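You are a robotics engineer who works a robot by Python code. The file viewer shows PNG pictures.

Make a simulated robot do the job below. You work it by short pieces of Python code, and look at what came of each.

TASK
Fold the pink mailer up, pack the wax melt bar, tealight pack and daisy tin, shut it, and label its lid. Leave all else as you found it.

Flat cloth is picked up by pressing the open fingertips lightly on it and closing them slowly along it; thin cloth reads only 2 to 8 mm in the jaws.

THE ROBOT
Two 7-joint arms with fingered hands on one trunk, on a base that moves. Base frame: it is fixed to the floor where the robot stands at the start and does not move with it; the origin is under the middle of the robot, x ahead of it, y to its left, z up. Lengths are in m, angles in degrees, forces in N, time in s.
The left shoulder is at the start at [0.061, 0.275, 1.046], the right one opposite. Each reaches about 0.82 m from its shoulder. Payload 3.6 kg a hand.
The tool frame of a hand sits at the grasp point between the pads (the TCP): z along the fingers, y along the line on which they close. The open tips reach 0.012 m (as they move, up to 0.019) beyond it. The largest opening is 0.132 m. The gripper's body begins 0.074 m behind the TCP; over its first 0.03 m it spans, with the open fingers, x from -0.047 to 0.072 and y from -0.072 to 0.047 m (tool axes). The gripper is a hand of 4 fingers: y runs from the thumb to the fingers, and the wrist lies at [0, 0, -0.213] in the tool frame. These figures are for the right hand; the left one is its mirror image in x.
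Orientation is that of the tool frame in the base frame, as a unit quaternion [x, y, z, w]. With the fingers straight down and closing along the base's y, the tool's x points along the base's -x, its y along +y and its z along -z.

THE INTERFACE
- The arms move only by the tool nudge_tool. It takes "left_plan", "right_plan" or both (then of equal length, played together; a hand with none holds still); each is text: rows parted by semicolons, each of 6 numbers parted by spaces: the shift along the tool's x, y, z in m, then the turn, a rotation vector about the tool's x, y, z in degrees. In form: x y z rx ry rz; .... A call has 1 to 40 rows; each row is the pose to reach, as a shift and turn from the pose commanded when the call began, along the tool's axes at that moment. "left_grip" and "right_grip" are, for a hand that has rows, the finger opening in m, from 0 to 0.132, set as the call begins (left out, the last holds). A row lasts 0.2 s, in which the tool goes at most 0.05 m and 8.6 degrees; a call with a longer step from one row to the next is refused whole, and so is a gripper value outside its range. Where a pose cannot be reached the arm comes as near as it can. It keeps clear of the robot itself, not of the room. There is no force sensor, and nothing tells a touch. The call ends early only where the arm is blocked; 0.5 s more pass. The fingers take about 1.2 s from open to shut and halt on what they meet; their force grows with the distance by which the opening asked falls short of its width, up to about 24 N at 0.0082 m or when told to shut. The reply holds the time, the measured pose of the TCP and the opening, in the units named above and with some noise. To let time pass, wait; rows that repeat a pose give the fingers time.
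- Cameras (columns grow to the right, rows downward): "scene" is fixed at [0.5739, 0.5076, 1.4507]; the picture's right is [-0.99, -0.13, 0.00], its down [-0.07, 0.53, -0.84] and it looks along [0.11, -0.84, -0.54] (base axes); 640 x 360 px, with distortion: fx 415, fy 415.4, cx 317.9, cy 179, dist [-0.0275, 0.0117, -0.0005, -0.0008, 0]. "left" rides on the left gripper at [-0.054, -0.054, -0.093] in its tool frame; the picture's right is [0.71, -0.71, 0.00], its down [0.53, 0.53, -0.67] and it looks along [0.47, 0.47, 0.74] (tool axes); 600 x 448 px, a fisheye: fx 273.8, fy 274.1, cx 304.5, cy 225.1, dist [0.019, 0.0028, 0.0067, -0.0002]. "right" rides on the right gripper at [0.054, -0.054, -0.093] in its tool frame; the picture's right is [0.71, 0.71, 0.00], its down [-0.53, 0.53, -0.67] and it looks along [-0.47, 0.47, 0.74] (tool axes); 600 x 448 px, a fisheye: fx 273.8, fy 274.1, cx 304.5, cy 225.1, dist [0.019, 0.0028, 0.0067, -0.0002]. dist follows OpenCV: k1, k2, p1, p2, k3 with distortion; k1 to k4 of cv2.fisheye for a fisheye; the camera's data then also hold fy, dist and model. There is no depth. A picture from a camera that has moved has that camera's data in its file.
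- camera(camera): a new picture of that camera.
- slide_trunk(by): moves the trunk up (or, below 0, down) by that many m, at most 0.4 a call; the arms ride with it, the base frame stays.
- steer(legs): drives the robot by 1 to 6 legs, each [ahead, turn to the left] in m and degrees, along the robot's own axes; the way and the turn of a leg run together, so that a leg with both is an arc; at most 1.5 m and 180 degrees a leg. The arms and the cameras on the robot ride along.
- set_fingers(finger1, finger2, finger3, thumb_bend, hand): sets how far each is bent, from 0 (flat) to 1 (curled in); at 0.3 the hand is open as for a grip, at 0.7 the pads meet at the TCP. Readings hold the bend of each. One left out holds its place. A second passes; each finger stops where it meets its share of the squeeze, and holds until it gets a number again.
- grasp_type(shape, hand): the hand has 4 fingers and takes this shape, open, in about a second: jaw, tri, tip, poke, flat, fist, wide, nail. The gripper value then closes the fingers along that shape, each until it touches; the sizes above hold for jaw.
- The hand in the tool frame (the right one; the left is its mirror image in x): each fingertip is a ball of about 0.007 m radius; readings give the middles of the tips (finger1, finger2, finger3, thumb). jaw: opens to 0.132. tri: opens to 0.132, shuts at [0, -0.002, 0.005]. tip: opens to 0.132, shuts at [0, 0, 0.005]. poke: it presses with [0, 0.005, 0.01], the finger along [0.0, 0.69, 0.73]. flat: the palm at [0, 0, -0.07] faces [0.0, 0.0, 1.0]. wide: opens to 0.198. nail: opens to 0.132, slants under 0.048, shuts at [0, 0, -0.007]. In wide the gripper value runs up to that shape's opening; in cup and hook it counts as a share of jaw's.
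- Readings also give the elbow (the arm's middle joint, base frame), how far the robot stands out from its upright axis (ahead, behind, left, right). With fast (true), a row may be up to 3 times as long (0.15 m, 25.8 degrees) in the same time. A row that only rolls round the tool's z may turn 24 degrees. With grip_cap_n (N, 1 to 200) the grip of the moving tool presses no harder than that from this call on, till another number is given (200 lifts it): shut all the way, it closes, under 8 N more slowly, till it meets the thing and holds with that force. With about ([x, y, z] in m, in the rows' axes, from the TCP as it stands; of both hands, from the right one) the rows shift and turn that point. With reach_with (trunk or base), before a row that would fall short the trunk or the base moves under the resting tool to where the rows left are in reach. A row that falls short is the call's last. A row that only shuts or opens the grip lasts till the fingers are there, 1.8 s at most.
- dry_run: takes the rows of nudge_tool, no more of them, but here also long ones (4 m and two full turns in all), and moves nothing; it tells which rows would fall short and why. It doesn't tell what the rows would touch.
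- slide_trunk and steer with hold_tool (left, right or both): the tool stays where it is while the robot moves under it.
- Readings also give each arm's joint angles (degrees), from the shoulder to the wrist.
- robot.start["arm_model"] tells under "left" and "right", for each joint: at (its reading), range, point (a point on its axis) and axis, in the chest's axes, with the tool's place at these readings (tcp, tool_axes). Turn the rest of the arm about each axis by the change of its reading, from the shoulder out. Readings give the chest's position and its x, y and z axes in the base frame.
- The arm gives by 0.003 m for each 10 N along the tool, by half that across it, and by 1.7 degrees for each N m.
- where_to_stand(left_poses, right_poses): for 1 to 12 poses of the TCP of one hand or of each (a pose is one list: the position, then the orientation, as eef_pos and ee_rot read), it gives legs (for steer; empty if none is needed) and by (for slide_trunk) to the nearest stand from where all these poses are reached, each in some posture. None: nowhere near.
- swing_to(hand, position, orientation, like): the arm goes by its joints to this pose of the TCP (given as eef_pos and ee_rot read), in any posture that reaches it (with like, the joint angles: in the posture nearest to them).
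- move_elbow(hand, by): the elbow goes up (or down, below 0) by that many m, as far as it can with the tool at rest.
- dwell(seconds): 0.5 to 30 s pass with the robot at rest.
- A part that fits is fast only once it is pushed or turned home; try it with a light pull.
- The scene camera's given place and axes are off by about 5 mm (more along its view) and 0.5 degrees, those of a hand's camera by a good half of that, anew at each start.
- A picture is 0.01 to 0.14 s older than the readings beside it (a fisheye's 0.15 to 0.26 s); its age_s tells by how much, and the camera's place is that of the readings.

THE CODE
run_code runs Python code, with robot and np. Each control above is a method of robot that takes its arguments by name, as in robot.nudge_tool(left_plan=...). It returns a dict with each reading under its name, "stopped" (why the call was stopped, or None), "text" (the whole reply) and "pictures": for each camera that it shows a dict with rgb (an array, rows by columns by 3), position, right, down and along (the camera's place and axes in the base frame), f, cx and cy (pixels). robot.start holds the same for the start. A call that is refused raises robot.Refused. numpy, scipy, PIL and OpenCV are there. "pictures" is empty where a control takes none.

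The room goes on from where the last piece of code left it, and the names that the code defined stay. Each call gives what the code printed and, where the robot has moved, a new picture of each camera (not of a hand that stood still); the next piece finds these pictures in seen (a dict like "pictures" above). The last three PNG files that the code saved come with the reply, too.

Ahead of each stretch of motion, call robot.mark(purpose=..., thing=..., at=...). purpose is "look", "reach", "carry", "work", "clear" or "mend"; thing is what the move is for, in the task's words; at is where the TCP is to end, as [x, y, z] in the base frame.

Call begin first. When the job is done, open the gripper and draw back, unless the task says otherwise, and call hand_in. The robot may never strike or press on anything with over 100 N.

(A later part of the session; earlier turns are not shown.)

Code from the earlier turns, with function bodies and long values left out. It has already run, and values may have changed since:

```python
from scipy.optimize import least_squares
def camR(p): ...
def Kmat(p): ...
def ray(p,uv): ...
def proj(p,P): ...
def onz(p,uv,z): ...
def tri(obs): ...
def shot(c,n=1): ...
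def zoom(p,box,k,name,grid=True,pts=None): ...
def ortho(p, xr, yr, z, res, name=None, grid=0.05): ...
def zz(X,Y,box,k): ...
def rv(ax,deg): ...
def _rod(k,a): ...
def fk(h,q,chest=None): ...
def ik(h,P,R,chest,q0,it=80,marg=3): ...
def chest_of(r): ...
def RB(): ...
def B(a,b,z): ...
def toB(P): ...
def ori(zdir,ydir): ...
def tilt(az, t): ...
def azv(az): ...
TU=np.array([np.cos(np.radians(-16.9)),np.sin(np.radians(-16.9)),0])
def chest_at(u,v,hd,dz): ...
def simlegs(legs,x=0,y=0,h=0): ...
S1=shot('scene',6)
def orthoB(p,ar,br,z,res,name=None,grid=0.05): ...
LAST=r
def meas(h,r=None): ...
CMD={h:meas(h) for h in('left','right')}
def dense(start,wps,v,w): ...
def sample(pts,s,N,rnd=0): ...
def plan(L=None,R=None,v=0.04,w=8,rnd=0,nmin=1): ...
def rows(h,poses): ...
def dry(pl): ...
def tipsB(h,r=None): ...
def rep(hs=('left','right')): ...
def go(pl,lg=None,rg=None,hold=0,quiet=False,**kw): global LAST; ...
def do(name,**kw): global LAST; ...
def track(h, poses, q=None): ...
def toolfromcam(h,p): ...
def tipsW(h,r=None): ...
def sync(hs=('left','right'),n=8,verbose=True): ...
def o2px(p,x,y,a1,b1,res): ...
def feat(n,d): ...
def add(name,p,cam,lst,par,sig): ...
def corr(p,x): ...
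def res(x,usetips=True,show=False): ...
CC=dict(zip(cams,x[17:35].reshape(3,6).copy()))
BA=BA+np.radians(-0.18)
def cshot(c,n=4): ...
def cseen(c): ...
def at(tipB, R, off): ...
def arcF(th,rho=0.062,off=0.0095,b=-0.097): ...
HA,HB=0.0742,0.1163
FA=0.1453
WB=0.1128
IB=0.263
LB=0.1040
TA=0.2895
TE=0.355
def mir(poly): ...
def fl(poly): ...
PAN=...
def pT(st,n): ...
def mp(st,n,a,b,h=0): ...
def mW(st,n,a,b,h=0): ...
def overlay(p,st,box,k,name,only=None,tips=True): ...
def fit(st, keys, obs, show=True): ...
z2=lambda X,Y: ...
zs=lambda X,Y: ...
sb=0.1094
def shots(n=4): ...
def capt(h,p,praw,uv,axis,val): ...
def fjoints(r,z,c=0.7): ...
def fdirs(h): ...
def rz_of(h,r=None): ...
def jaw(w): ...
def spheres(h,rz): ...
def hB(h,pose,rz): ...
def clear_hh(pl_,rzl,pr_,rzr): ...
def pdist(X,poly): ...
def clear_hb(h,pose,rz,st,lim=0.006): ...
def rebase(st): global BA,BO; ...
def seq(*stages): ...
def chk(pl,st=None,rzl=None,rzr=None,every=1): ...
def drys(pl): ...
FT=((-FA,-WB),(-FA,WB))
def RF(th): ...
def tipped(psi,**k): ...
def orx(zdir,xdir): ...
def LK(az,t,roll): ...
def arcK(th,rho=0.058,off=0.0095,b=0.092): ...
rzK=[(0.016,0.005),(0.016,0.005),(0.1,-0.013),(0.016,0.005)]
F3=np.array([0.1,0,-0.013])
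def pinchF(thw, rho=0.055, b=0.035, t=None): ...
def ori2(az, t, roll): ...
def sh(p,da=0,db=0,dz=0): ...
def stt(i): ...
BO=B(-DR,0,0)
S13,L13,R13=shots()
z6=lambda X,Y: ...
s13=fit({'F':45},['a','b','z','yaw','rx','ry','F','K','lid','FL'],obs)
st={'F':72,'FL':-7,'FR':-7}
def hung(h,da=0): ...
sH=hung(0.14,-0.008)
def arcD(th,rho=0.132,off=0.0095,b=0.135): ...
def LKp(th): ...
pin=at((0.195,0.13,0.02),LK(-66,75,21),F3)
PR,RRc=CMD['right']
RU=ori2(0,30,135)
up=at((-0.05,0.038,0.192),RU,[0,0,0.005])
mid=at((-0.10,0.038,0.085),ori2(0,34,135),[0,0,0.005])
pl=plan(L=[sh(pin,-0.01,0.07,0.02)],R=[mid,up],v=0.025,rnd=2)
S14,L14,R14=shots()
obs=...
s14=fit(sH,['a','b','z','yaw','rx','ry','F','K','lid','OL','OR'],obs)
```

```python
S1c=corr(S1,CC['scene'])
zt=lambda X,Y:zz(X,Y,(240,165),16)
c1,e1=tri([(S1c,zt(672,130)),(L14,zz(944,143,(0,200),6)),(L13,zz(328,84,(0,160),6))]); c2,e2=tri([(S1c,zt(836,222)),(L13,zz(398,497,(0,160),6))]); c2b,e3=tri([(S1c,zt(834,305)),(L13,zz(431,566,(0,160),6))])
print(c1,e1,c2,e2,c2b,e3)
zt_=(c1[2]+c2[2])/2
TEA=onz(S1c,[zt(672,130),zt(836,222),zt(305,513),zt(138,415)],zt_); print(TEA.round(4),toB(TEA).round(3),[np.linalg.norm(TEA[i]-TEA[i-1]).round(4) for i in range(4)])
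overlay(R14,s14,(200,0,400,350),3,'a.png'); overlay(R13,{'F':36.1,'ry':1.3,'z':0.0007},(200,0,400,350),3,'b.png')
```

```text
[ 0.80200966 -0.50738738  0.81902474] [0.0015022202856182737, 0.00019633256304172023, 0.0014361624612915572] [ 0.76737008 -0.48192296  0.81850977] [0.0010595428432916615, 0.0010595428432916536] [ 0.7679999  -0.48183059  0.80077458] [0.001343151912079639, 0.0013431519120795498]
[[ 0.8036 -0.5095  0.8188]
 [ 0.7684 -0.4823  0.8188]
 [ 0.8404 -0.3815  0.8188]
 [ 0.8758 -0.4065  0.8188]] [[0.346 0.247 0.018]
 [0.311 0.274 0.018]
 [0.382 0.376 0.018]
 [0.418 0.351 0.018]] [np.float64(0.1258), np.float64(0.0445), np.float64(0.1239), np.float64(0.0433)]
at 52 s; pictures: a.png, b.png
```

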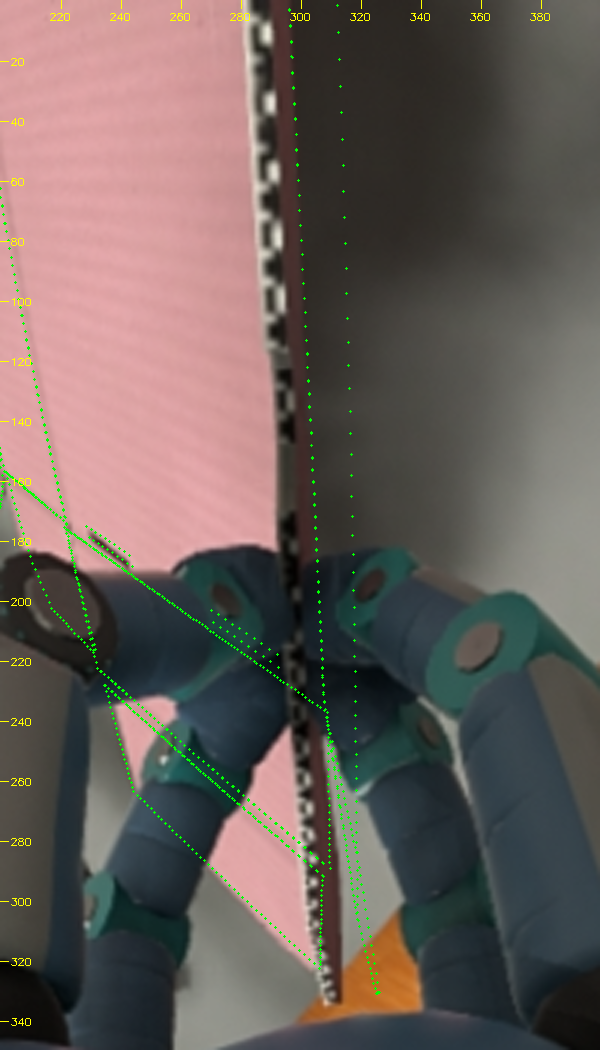

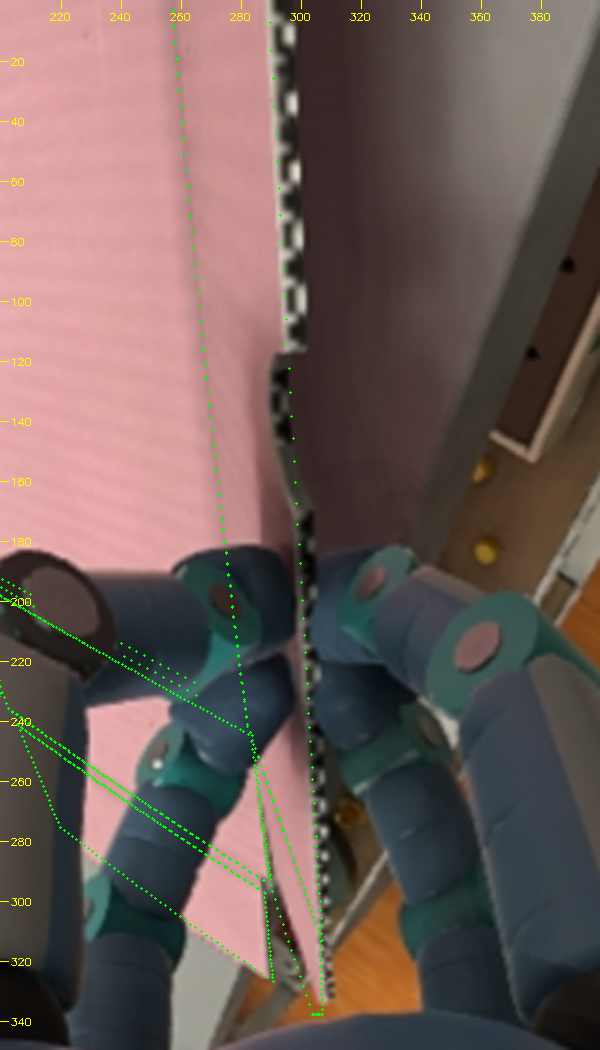

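```python
pin=at((0.198,0.137,0.02),LK(-66,75,21),F3)
up2=sh(CMD['right'],-0.036)
dn_=at((-0.103,0.036,0.054),ori2(0,26,135),[0,0,0.005])
sX={**s14,'a':s14['a']-0.036,'z':s14['z']+0.004}
print(clear_hb('left',pin,rzK,sX,0.015))
A_,r_,n_=hB('left',pin,rzK); T_=toB(TEA)
print('to pack',np.min(pdist(A_-[0,0,0.019],T_[:,:2])-r_).round(4))
pl=seq(dict(R=[up2],L=[sh(pin,-0.004,0.05,0.006)],v=0.02),dict(L=[pin],v=0.02),dict(R=[at((-0.102,0.037,0.10),ori2(0,28,135),[0,0,0.005]),dn_],v=0.025,rnd=1))
chk(pl,rzl=rzK); drys(pl)
robot.mark(purpose='reach',thing='pink mailer: lid, from below',at=pin[0].tolist())
go(pl)
S15,L15,R15=shots()
overlay(L15,{'F':60,'ry':-6,'z':0.01},(0,0,600,448),2,'c.png'); overlay(S15,{'F':60,'ry':-6,'z':0.01},(270,30,470,200),6,'a.png'); overlay(R15,{'F':60,'ry':-6,'z':0.01},(0,0,600,448),2,'b.png')
```

```text
['DL-f3p -0']
to pack 0.0389
rows 11 hand-hand (0.2927, 'f3d', 'f3m') row 10
left end q [  66.   50.  -90.   71. -110.  -17.   -5.] max err 0.0 0.0 elbow v min -0.051 end -0.051
right end q [  77.   43.  -84.  134. -132.   81.  132.] max err 0.0 0.0 elbow v min -0.899 end -0.898
every row is in reach
t 54.4 stopped None
left B [0.2926 0.1547 0.0526] err mm [ 0.4 -0.3  1.3] deg 0.3 w 0.0072 fingers bend [0.65, 0.65, 0.0, 0.64] q [  58.   49.  -75.   70. -140.  -11.   15.] elbow v -0.049 z 1.028
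   tips tool [[-0.0158, -0.0003, 0.0043], [0.0002, 0.0151, 0.0051], [0.0998, 0.0001, -0.014], [0.0008, -0.0156, 0.0057]]
   tips B [[0.3082, 0.1555, 0.0573], [0.2979, 0.1556, 0.0376], [0.1983, 0.1376, 0.0213], [0.2905, 0.1438, 0.0649]]
right B [-0.104   0.035   0.0593] err mm [ 1.2 -1.   0.8] deg 0.5 w 0.0108 jaw bend [0.71, 0.71, 0.7, 0.66] q [  70.   41.  -77.  134. -134.   86.  127.] elbow v -0.899 z 1.062
   tips tool [[0.005, -0.0008, 0.0037], [0.0, 0.0051, 0.0042], [-0.0104, 0.0002, 0.0027], [0.0003, -0.0094, 0.0026]]
   tips B [[-0.1051, 0.0309, 0.0547], [-0.1054, 0.0386, 0.0539], [-0.0964, 0.0425, 0.0601], [-0.0971, 0.0281, 0.0598]]
at 55 s; pictures: scene, right, left, c.png, a.png, b.png
```

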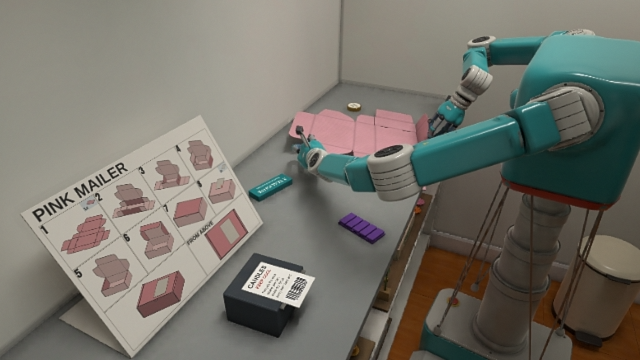

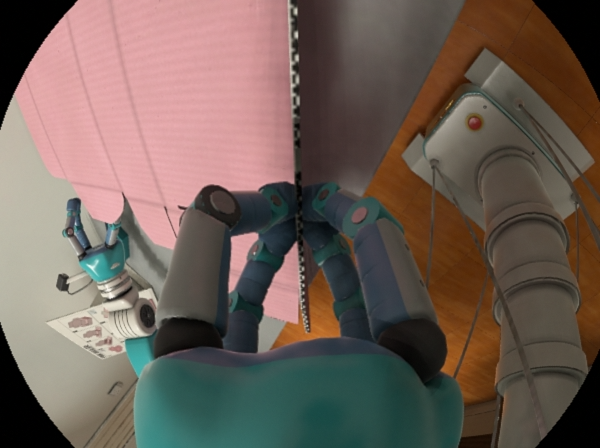

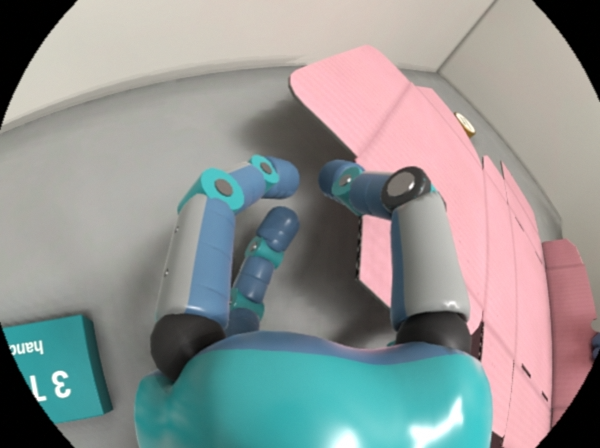

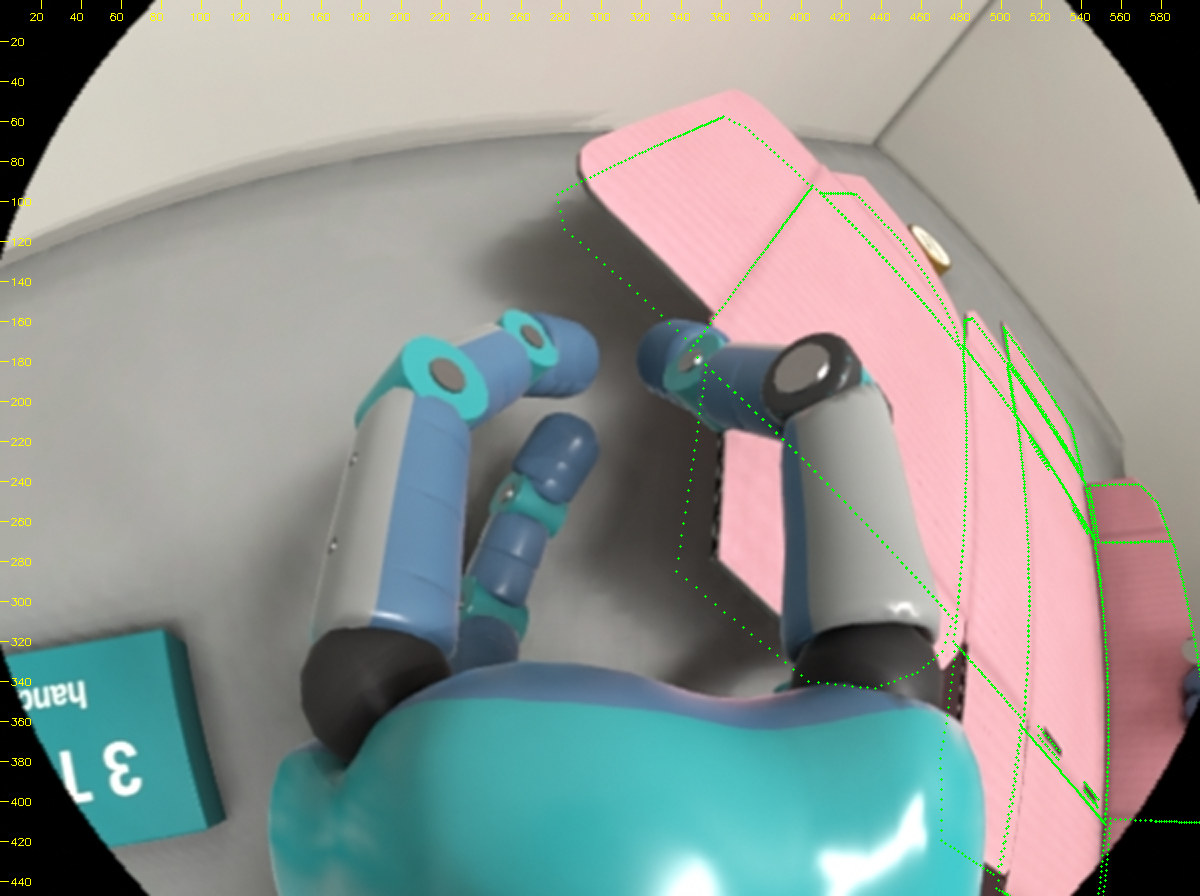

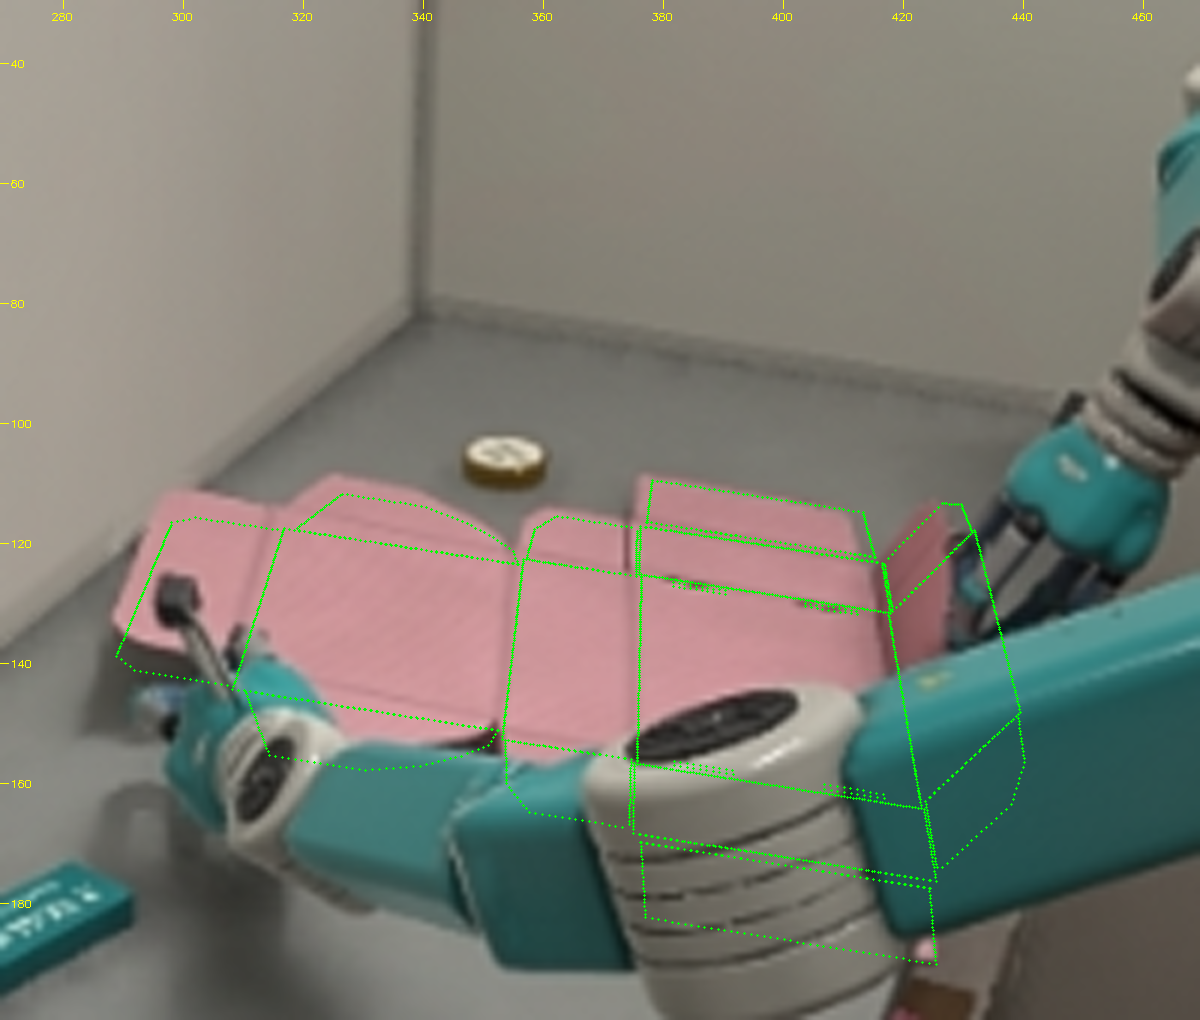

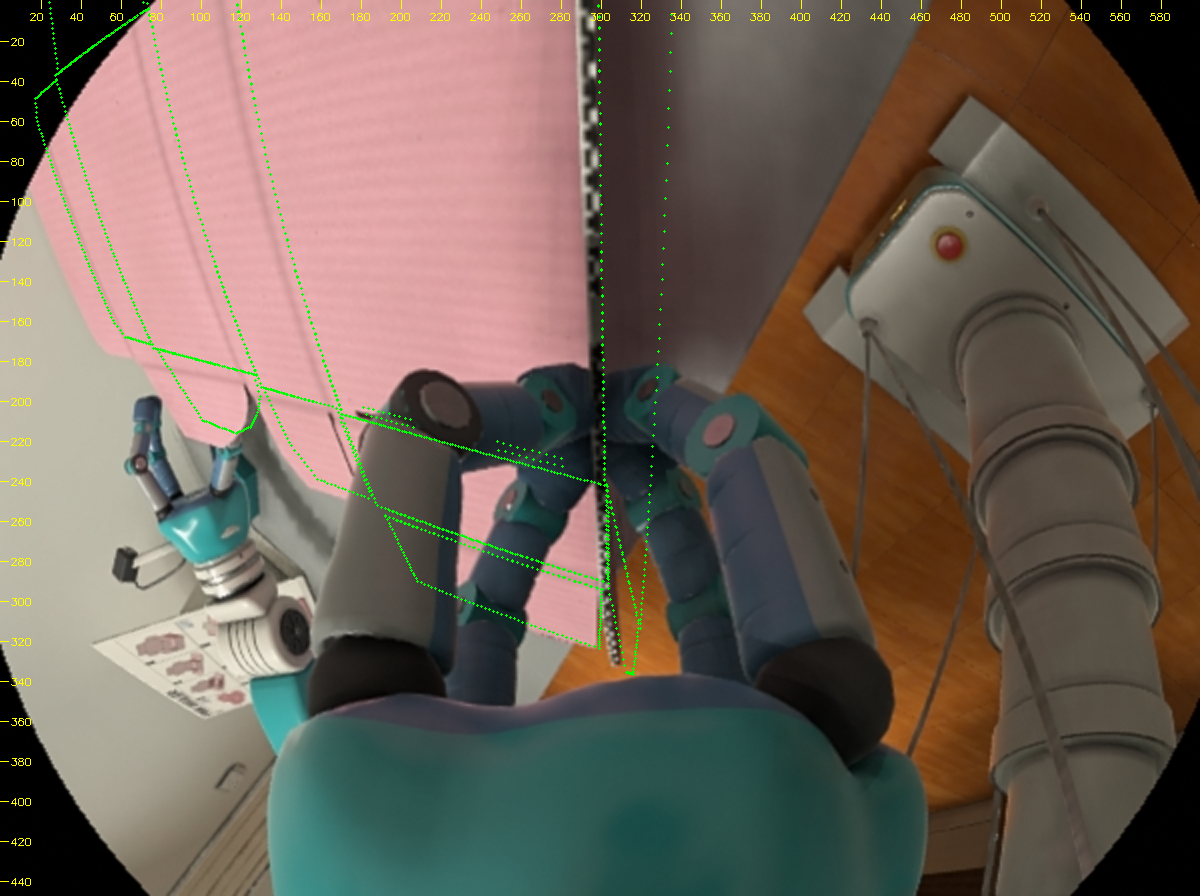

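```python
RV=ori2(0,0,135); PR,RRc=CMD['right']
def LKp(th): return at(arcK(th,0.128,np.interp(th,[15,30,45,60],[0.02,0.017,0.0125,0.0095]),0.135),LK(np.interp(th,[15,60,140],[-67,-75,-85]),np.interp(th,[15,60,140],[75,72,68]),np.interp(th,[15,60,100,140],[21,10,20,45])),F3)
pl=seq(dict(R=[(PR,RRc)],hold=1),dict(R=[(B(-0.12,0.036,0.10),ori2(0,20,135)),(B(-0.065,0.038,0.112),ori2(0,10,135)),(B(-0.012,0.04,0.09),RV),(B(-0.008,0.04,0.035),RV)],v=0.03,rnd=1),dict(R=[(B(-0.008,0.04,0.008),RV)],v=0.014,hold=1),dict(L=[LKp(t) for t in(22,30,40,48,55)],v=0.02))
chk(pl,{'F':72,'K':15},rzl=rzK,rzr=jaw(0.065),every=1); drys(pl)
```

```text
rows 18 hand-hand (0.1298, 'f3d', 'f3p') row 17
left end q [  81.   56. -104.   82. -112.  -18.   15.] max err 0.0 0.0 elbow v min -0.066 end -0.047
right end q [ 86.  25. -91.  85. -92.  71.  98.] max err 0.0 0.0 elbow v min -0.901 end -0.799
0 [('left', ['DL-f3m -6'])]
1 [('left', ['DL-f3m -6'])]
2 [('left', ['DL-f3m -6'])]
3 [('left', ['DL-f3m -6'])]
4 [('left', ['DL-f3m -6'])]
5 [('left', ['DL-f3m -6'])]
6 [('left', ['DL-f3m -6'])]
7 [('left', ['DL-f3m -6'])]
8 [('left', ['DL-f3m -6'])]
9 [('left', ['DL-f3m -6'])]
10 [('left', ['DL-f3m -6'])]
11 [('left', ['DL-f3m -6']), ('right', ['base-f1d -6', 'base-f2d -6', 'base-f3d -6', 'base-thd -6', 'table-f1d -4'])]
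12 [('left', ['DL-f3m -6']), ('right', ['base-f1d -6', 'base-f2d -6', 'base-f3d -6', 'base-thd -6', 'table-f1d -4'])]
13 [('left', ['DL-f3d -5']), ('right', ['base-f1d -6', 'base-f2d -6', 'base-f3d -6', 'base-thd -6', 'table-f1d -4'])]
14 [('right', ['base-f1d -6', 'base-f2d -6', 'base-f3d -6', 'base-thd -6', 'table-f1d -4'])]
15 [('right', ['base-f1d -6', 'base-f2d -6', 'base-f3d -6', 'base-thd -6', 'table-f1d -4'])]
16 [('right', ['base-f1d -6', 'base-f2d -6', 'base-f3d -6', 'base-thd -6', 'table-f1d -4'])]
17 [('right', ['base-f1d -6', 'base-f2d -6', 'base-f3d -6', 'base-thd -6', 'table-f1d -4'])]
every row is in reach
at 55 s; pictures: scene
```

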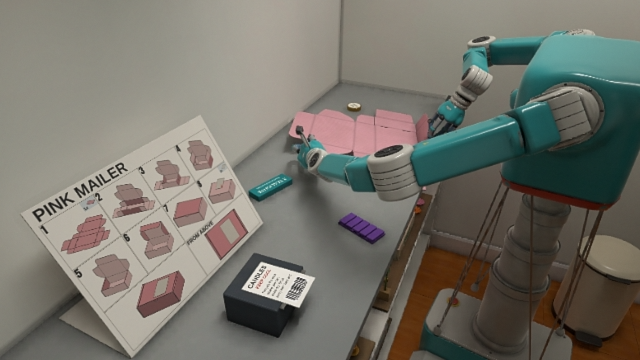

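```python
robot.mark(purpose='work',thing='pink mailer: back wall',at=pl['left'][-1][0].tolist())
go(pl,rg=0.065)
S16,L16,R16=shots()
s_={'F':72,'K':55}
overlay(L16,s_,(0,0,600,448),2,'c.png'); overlay(S16,s_,(270,30,470,200),6,'a.png'); overlay(R16,s_,(0,0,600,448),2,'b.png')
```

```text
t 59.6 stopped None
left B [0.2558 0.1436 0.1157] err mm [ 0.3 -0.6  0.3] deg 0.7 w 0.0072 fingers bend [0.65, 0.65, 0.0, 0.64] q [  73.   57.  -90.   83. -136.  -11.   31.] elbow v -0.032 z 1.113
   tips tool [[-0.0158, -0.0003, 0.0043], [0.0002, 0.0151, 0.0051], [0.099, 0.0004, -0.0119], [0.0008, -0.0156, 0.0057]]
   tips B [[0.2721, 0.1429, 0.1178], [0.2587, 0.1441, 0.1], [0.158, 0.1336, 0.0994], [0.2548, 0.1329, 0.1283]]
right B [-0.0051  0.0408  0.0141] err mm [2.9 0.8 6.1] deg 0.3 w 0.0641 jaw bend [0.5, 0.51, 0.5, 0.5] q [  76.   23.  -74.   85. -103.   85.   96.] elbow v -0.808 z 1.062
   tips tool [[0.0392, 0.0, 0.0051], [0.0003, 0.0392, 0.0062], [-0.0396, -0.0005, 0.005], [-0.0001, -0.0391, 0.0056]]
   tips B [[-0.0327, 0.013, 0.009], [-0.0331, 0.0682, 0.0081], [0.0232, 0.0686, 0.0091], [0.0227, 0.0134, 0.0083]]
at 60 s; pictures: scene, right, left, c.png, a.png, b.png
```

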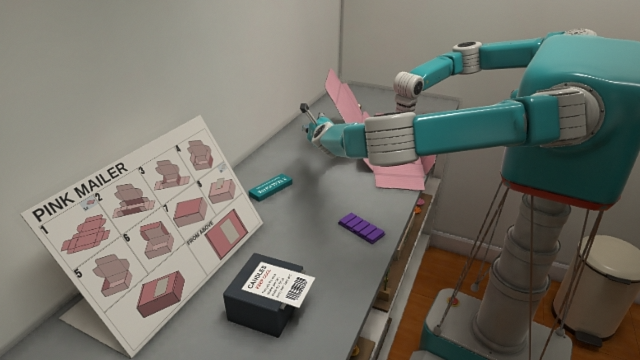

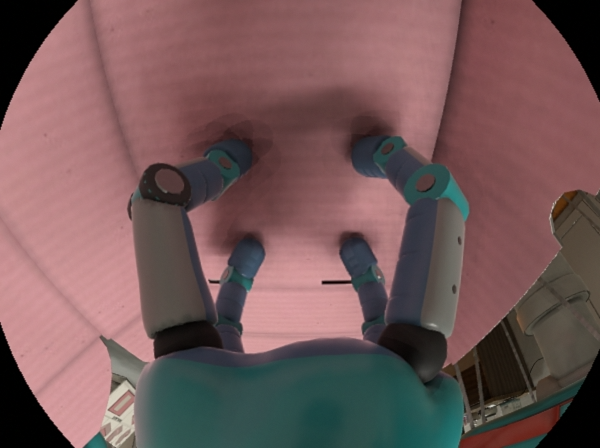

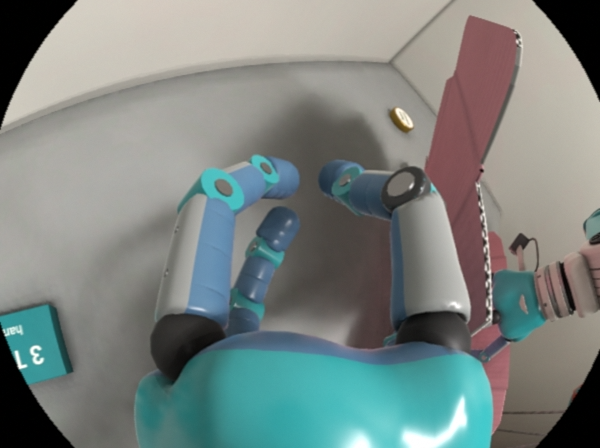

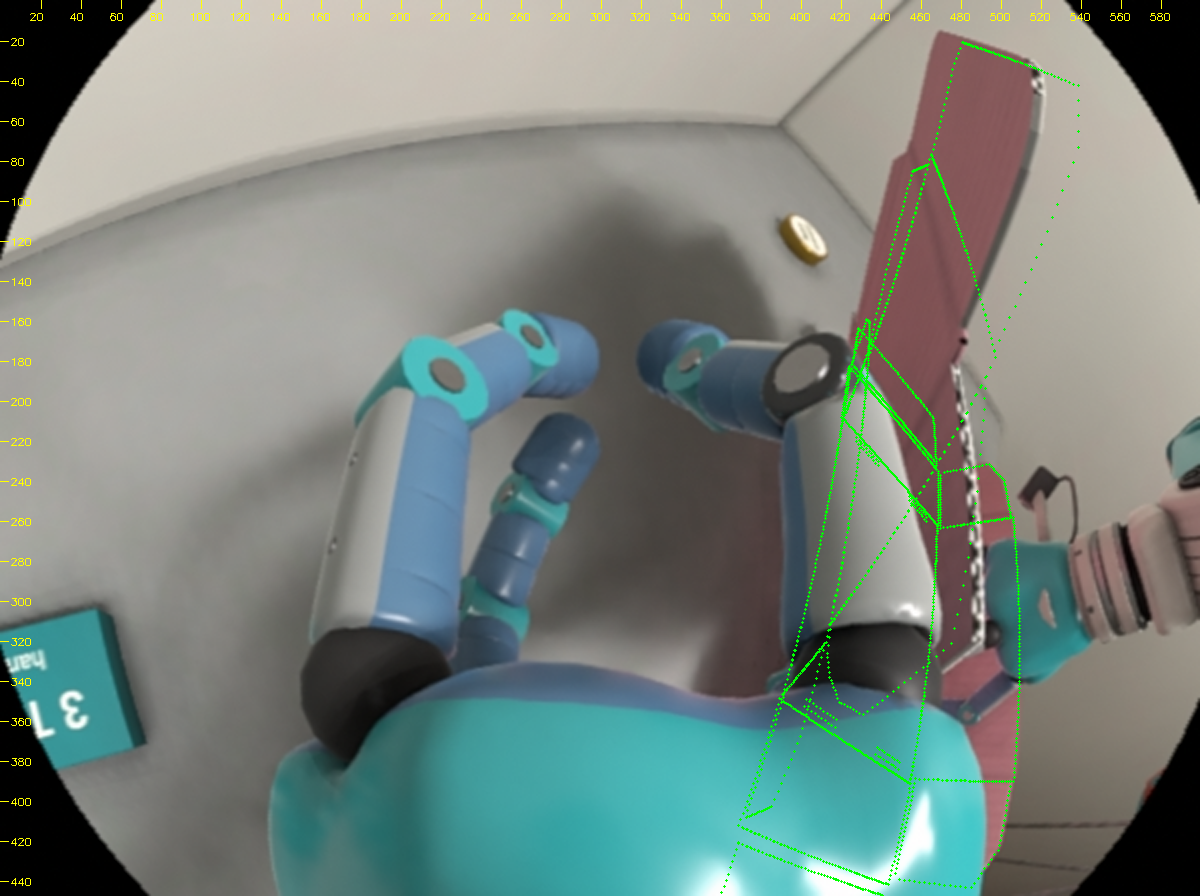

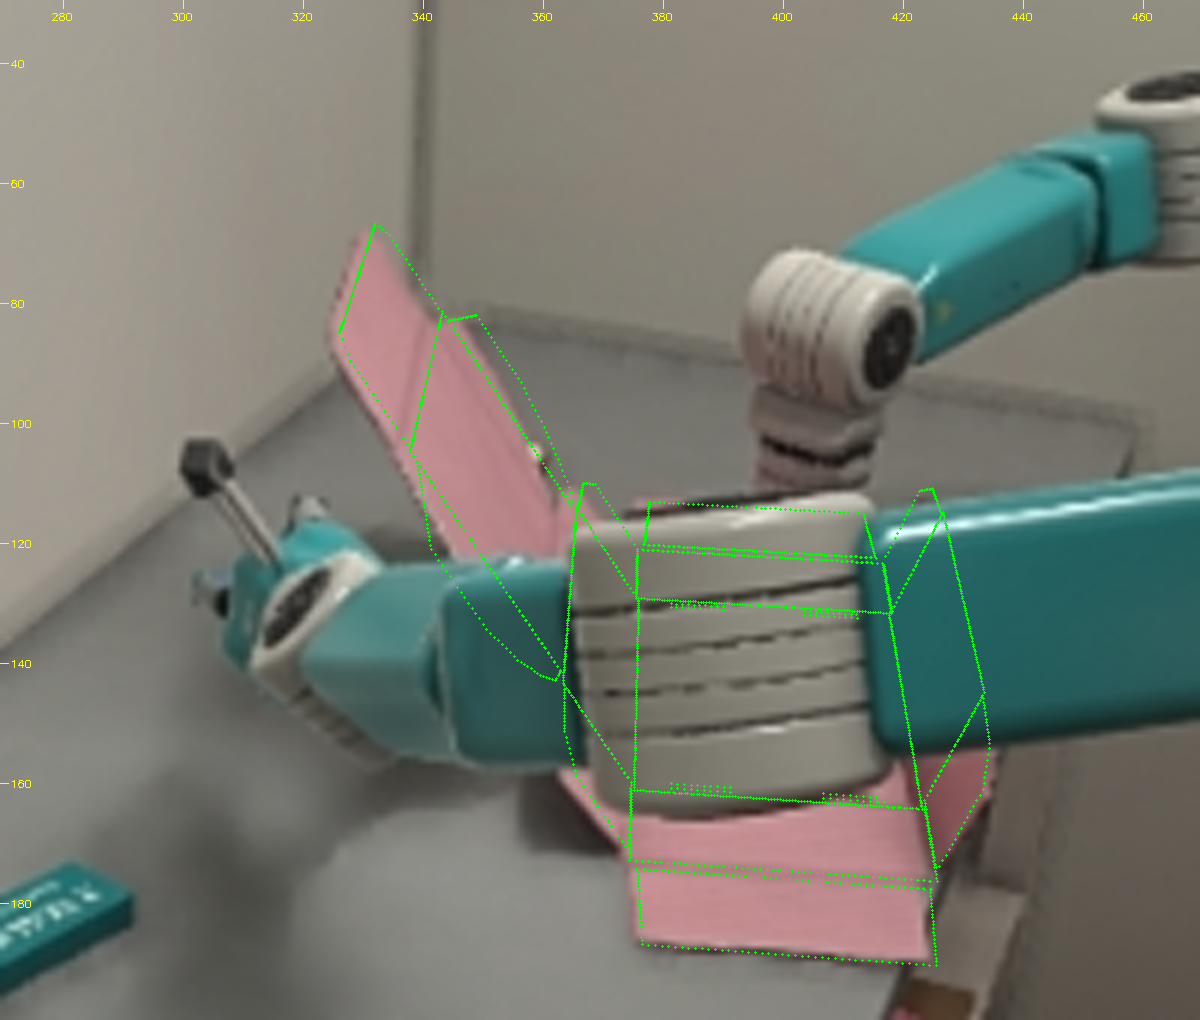

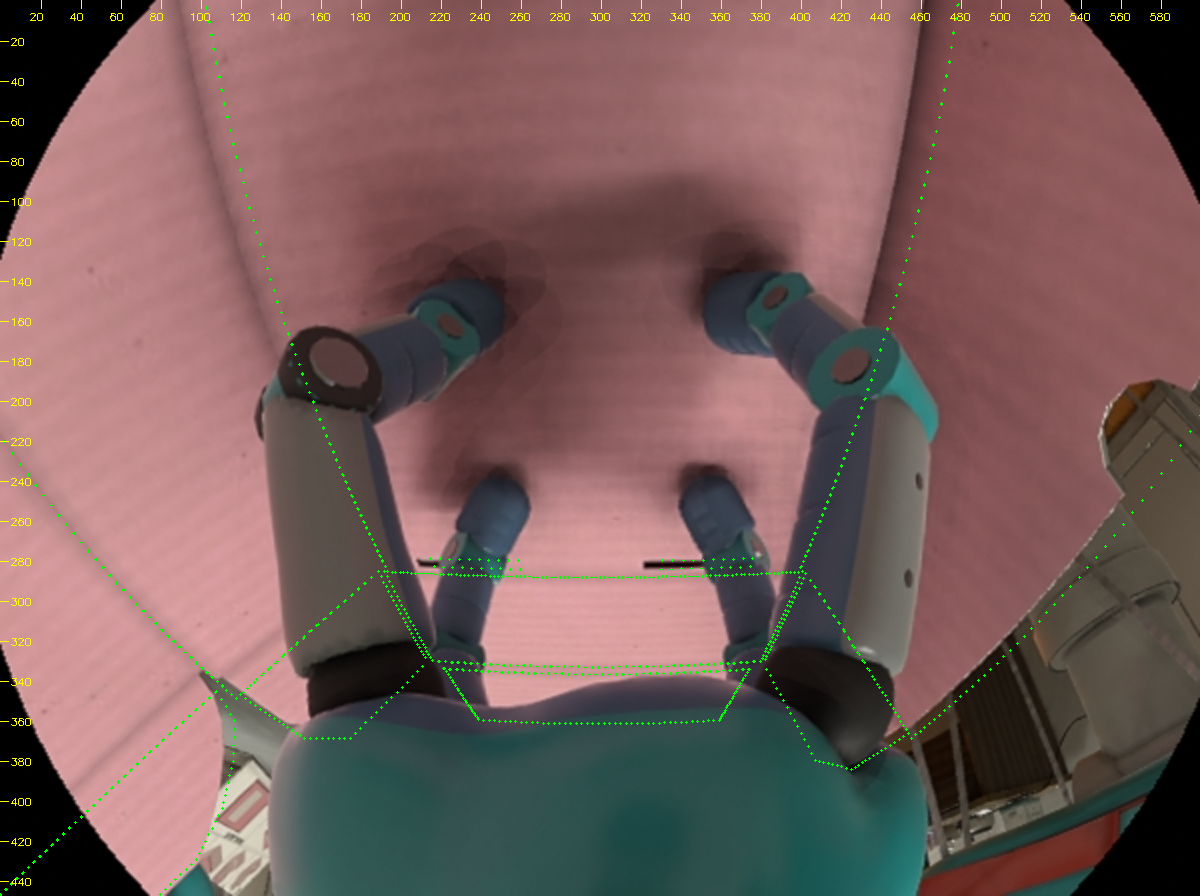

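```python
obs=[(R16,'base',0.055,sb,z2(416,563)),(R16,'base',-0.024,sb,z2(643,565)),(R16,'base',(-HA,-0.1),(-HA,0.1),z2(922,40)),(R16,'base',(-HA,-0.1),(-HA,0.1),z2(880,260)),(R16,'base',(HA,-0.1),(HA,0.1),z2(188,60)),(R16,'base',(HA,-0.1),(HA,0.1),z2(255,290)),
(R16,'F',-FA,0.0105,z2(1124,497)),(R16,'F',*FT,z2(1000,650)),(R16,'lid',FA,LB,z2(200,670)),(R16,'lid',(FA,-0.1),(FA,0.1),z2(50,520)),
(S16,'IL',0.0686,IB,z6(637,941)),(S16,'IL',-0.0686,IB,z6(930,962)),(S16,'T',0.351,0.096,z6(329,328)),(S16,'T',0.351,-0.096,z6(370,226)),(L16,'T',0.351,-0.096,z2(940,31)),(L16,'T',0.351,0.096,z2(1040,70)),(L16,'lid',TA,LB,z2(966,330)),(L16,'DL',0.2613,0.167,z2(980,640))]
s16=fit({'F':72,'K':50},['a','b','yaw','F','K','lid','DL'],obs)
print(clear_hb('left',meas('left'),rz_of('left'),s16,0.012))
overlay(L16,s16,(300,0,600,448),3,'c.png')
```

```text
{'a': 0.0071, 'b': -0.0001, 'yaw': 0.2, 'F': 68.4, 'K': 51.1, 'lid': 3.7, 'DL': 14.2} res [0.9 0.4 0.4 0.3 0.1 2.1 0.9 1.4 2.1 1.7 1.4 1.2 4.2 2.  2.5 2.5 2.3 2.3]
['DL-f3d -0']
at 60 s; pictures: c.png
```

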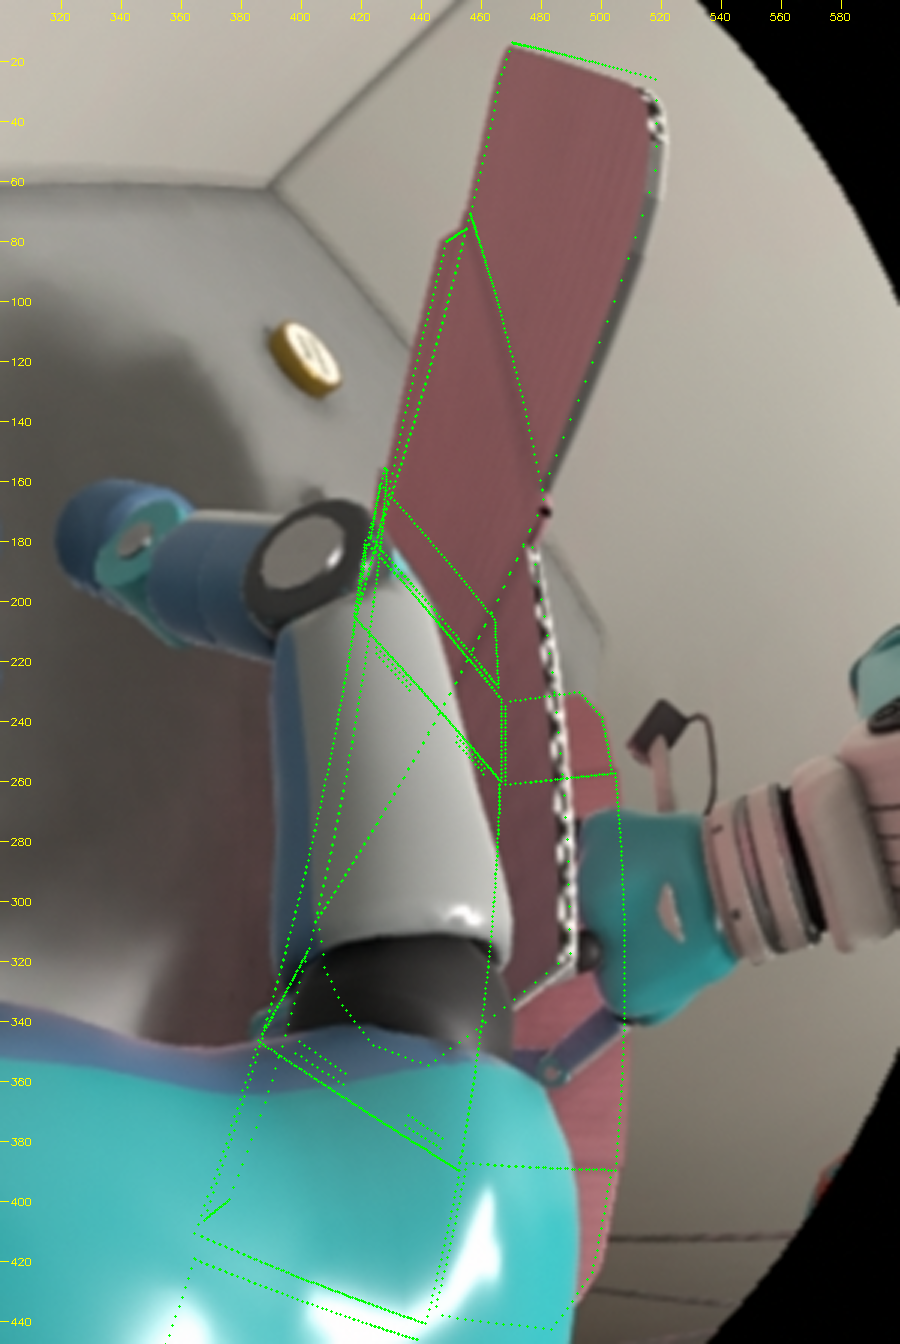

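```python
st=rebase(s16); st={'F':68,'FL':-7,'FR':-7,'K':51,'DL':8}
def LKq(th):
    rho=np.interp(th,[60,90,110],[0.124,0.09,0.066]); b=np.interp(th,[55,90,110],[0.13,0.098,0.094])
    return at(arcK(th,rho,np.interp(th,[15,30,45,60],[0.02,0.017,0.0125,0.0095]),b),LK(np.interp(th,[15,60,100,140],[-67,-75,-82,-85]),np.interp(th,[15,60,140],[75,72,64]),np.interp(th,[15,60,100,148],[21,10,22,50])),F3)
RH=ori2(90,25,135); Rout=np.array([0.0196,-0.0196,0.005])
hR=at((-0.022,-0.243,0.0035),RH,Rout); hRup=at((-0.022,-0.243,0.025),RH,Rout)
for th in(60,75,90,105,120,135,146): print(th,clear_hb('left',LKq(th),rzK,{**st,'K':th,'DL':3},0.012),clear_hb('right',sh(hR,0,0,0.006),jaw(0.065),{**st,'K':th},0.012))
PR,RRc=CMD['right']
pl=seq(dict(L=[LKq(40)],R=[(PR+[0,0,0.012],RRc)],v=0.02),dict(R=[(B(-0.015,0.0,0.045),RRc),(B(-0.02,-0.18,0.05),ori2(90,20,135)),hRup],v=0.04,rnd=1),dict(R=[hR],v=0.014,hold=1),dict(L=[LKq(t) for t in(50,60,75,90,100,110,120,130,140,149)],v=0.022,hold=1))
chk(pl,rzl=rzK); drys(pl)
```

```text
60 ['DL-f3d 1'] ['IR-f1d -0', 'IR-thd -0', 'table-f1d 2']
75 ['lid-f3d 3', 'DL-f3d 0'] ['IR-f1d -0', 'IR-thd -0', 'table-f1d 2']
90 ['lid-f3d -0', 'DL-f3d 2'] ['IR-f1d -0', 'IR-thd -0', 'table-f1d 2']
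105 ['K-f3d 0', 'KL-f3d 9', 'lid-f3d -0', 'DL-f3d 3'] ['IR-f1d -0', 'IR-thd -0', 'table-f1d 2']
120 ['K-f3d 0', 'KL-f3d 9', 'lid-f3d 1', 'DL-f3d 6'] ['IR-f1d -0', 'IR-thd -0', 'table-f1d 2']
135 ['K-f3d 0', 'KL-f3d 11', 'lid-f3d 1', 'DL-f3d 6'] ['IR-f1d -0', 'IR-thd -0', 'table-f1d 2']
146 ['K-f3d -0', 'KL-f3d 11', 'lid-f3d 1', 'DL-f3d 7'] ['IR-f1d -0', 'IR-thd -0', 'table-f1d 2']
rows 24 hand-hand (0.1356, 'f3d', 'f3p') row 0
left end q [  63.   46.  -71.  101. -125.   20.  -31.] max err 0.0 0.0 elbow v min -0.065 end -0.065
right end q [ 72.  47. -79.  55. -63.  78.  35.] max err 0.0 0.0 elbow v min -0.934 end -0.925
every row is in reach
at 60 s; pictures: scene
```

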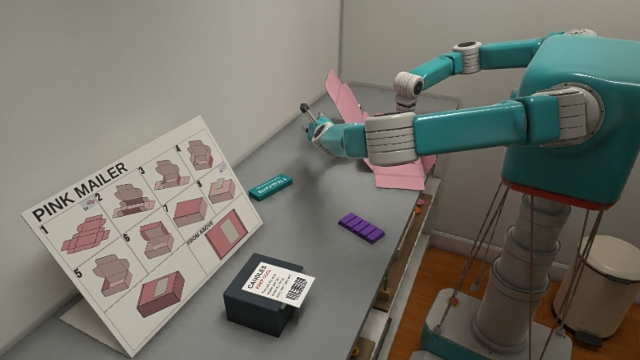

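```python
def mind(h,pose,rz,st,names):
    A,ra,na=hB(h,pose,rz); best=(9,)
    for n in names:
        R,t=pT(st,n); X=(A-t)@R; d=pdist(X,PAN[n][3])-ra; i=d.argmin()
        if d[i]<best[0]: best=(d[i],n,str(na[i]),X[i,:2].round(3).tolist())
    return best
def holdR(t,an,w,b=0.07,z=0.0095):
    r=(w/2+0.007)/2; return at((an,b,z),ori2(0,t,135),[r,r,0.005])
for w in(0.065,0.03):
  for t in(40,48,55):
    for an in(-0.02,-0.03,-0.04):
        p=holdR(t,an,w)
        K=next(k for k in range(100,180) if mind('right',p,jaw(w),{'K':k},['K','lid','T','DL'])[0]<0.001)
        F=next(k for k in range(0,100) if mind('right',p,jaw(w),{'F':k},['F','FL'])[0]<0 or k==99)
        print(w,t,an,'K',K,mind('right',p,jaw(w),{'K':K},['K','lid','T','DL'])[1:3],'F',F,mind('right',p,jaw(w),{'F':F},['F','FL'])[2:])
```

```text
0.065 40 -0.02 K 125 ('lid', 'thp') F 73 ('palm', [-0.157, 0.063])
0.065 40 -0.03 K 128 ('T', 'wrist') F 68 ('palm', [-0.159, 0.063])
0.065 40 -0.04 K 130 ('T', 'wrist') F 64 ('palm', [-0.162, 0.077])
0.065 48 -0.02 K 129 ('lid', 'thp') F 61 ('palm', [-0.149, 0.063])
0.065 48 -0.03 K 133 ('lid', 'thp') F 56 ('palm', [-0.152, 0.063])
0.065 48 -0.04 K 136 ('lid', 'thp') F 51 ('palm', [-0.157, 0.063])
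0.065 55 -0.02 K 131 ('DL', 'f3m') F 51 ('palm', [-0.157, 0.063])
0.065 55 -0.03 K 135 ('DL', 'f3m') F 46 ('palm', [-0.146, 0.077])
0.065 55 -0.04 K 138 ('DL', 'f3p') F 41 ('palm', [-0.152, 0.077])
0.03 40 -0.02 K 129 ('T', 'wrist') F 63 ('palm', [-0.15, 0.077])
0.03 40 -0.03 K 131 ('T', 'wrist') F 57 ('palm', [-0.153, 0.077])
0.03 40 -0.04 K 133 ('T', 'wrist') F 53 ('palm', [-0.158, 0.063])
0.03 48 -0.02 K 135 ('T', 'wrist') F 51 ('palm', [-0.142, 0.063])
0.03 48 -0.03 K 137 ('T', 'wrist') F 45 ('palm', [-0.147, 0.063])
0.03 48 -0.04 K 139 ('T', 'wrist') F 41 ('palm', [-0.152, 0.063])
0.03 55 -0.02 K 140 ('lid', 'palm') F 40 ('palm', [-0.151, 0.063])
0.03 55 -0.03 K 142 ('lid', 'palm') F 35 ('palm', [-0.141, 0.077])
0.03 55 -0.04 K 144 ('lid', 'palm') F 31 ('palm', [-0.148, 0.063])
at 60 s; pictures: none, as the robot has not moved
```

```python
PR,RRc=CMD['right']; print(toB(PR))
wr=[holdR(8,-0.032,0.04,0.052,0.004),holdR(18,-0.028,0.03,0.07,0.004),holdR(30,-0.028,0.03,0.085,0.003),holdR(41,-0.028,0.03,0.085,0.003),holdR(52,-0.028,0.03,0.085,0.002)]
wl=[LKq(t) for t in(60,75,90,100,110,120,130,137,143)]
pl=seq(dict(R=wr,v=0.02,w=8),dict(L=wl,v=0.02,hold=1))
chk(pl,rzl=rzK,rzr=jaw(0.03)); drys(pl)
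robot.mark(purpose='work',thing='pink mailer: back wall',at=wl[-1][0].tolist())
go(pl,rg=0.03)
S17,L17,R17=shots()
s_={'F':42,'K':138}
overlay(L17,s_,(0,0,600,448),2,'c.png'); overlay(S17,s_,(320,60,480,200),7,'a.png'); overlay(R17,s_,(0,0,600,448),2,'b.png')
```

```text
[-0.01495137  0.04019908  0.008     ]
rows 18 hand-hand (0.0278, 'f3d', 'f3d') row 16
left end q [  65.   47.  -73.  100. -122.   17.  -29.] max err 0.0 0.0 elbow v min -0.065 end -0.064
right end q [  89.   23. -112.  118. -163.   73.  165.] max err 0.025 7.0 elbow v min -0.839 end -0.788
every row is in reach
t 63.9 stopped None
left B [0.0996 0.0552 0.1107] err mm [ 0.7 -1.1  1.3] deg 0.3 w 0.0072 fingers bend [0.65, 0.65, 0.08, 0.64] q [  76.   49.  -87.  101. -141.   10.   -1.] elbow v -0.074 z 1.102
   tips tool [[-0.0158, -0.0003, 0.0043], [0.0002, 0.0151, 0.0051], [0.0942, -0.0002, -0.0088], [0.0008, -0.0156, 0.0057]]
   tips B [[0.1108, 0.047, 0.1194], [0.1105, 0.0561, 0.0991], [0.0323, 0.0879, 0.0527], [0.0884, 0.0447, 0.1172]]
right B [-0.0198  0.0879  0.0247] err mm [2.6 2.9 7.4] deg 0.6 w 0.0294 jaw bend [0.61, 0.61, 0.61, 0.61] q [  97.   20. -116.  119. -164.   72.  172.] elbow v -0.761 z 1.150
   tips tool [[0.0224, 0.0001, 0.0065], [-0.0003, 0.0214, 0.0052], [-0.0207, 0.0005, 0.0047], [-0.0006, -0.0219, 0.0053]]
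   tips B [[-0.0246, 0.072, 0.0083], [-0.0249, 0.1031, 0.0096], [-0.0072, 0.1029, 0.0329], [-0.0058, 0.0729, 0.034]]
at 64 s; pictures: scene, right, left, c.png, a.png, b.png
```

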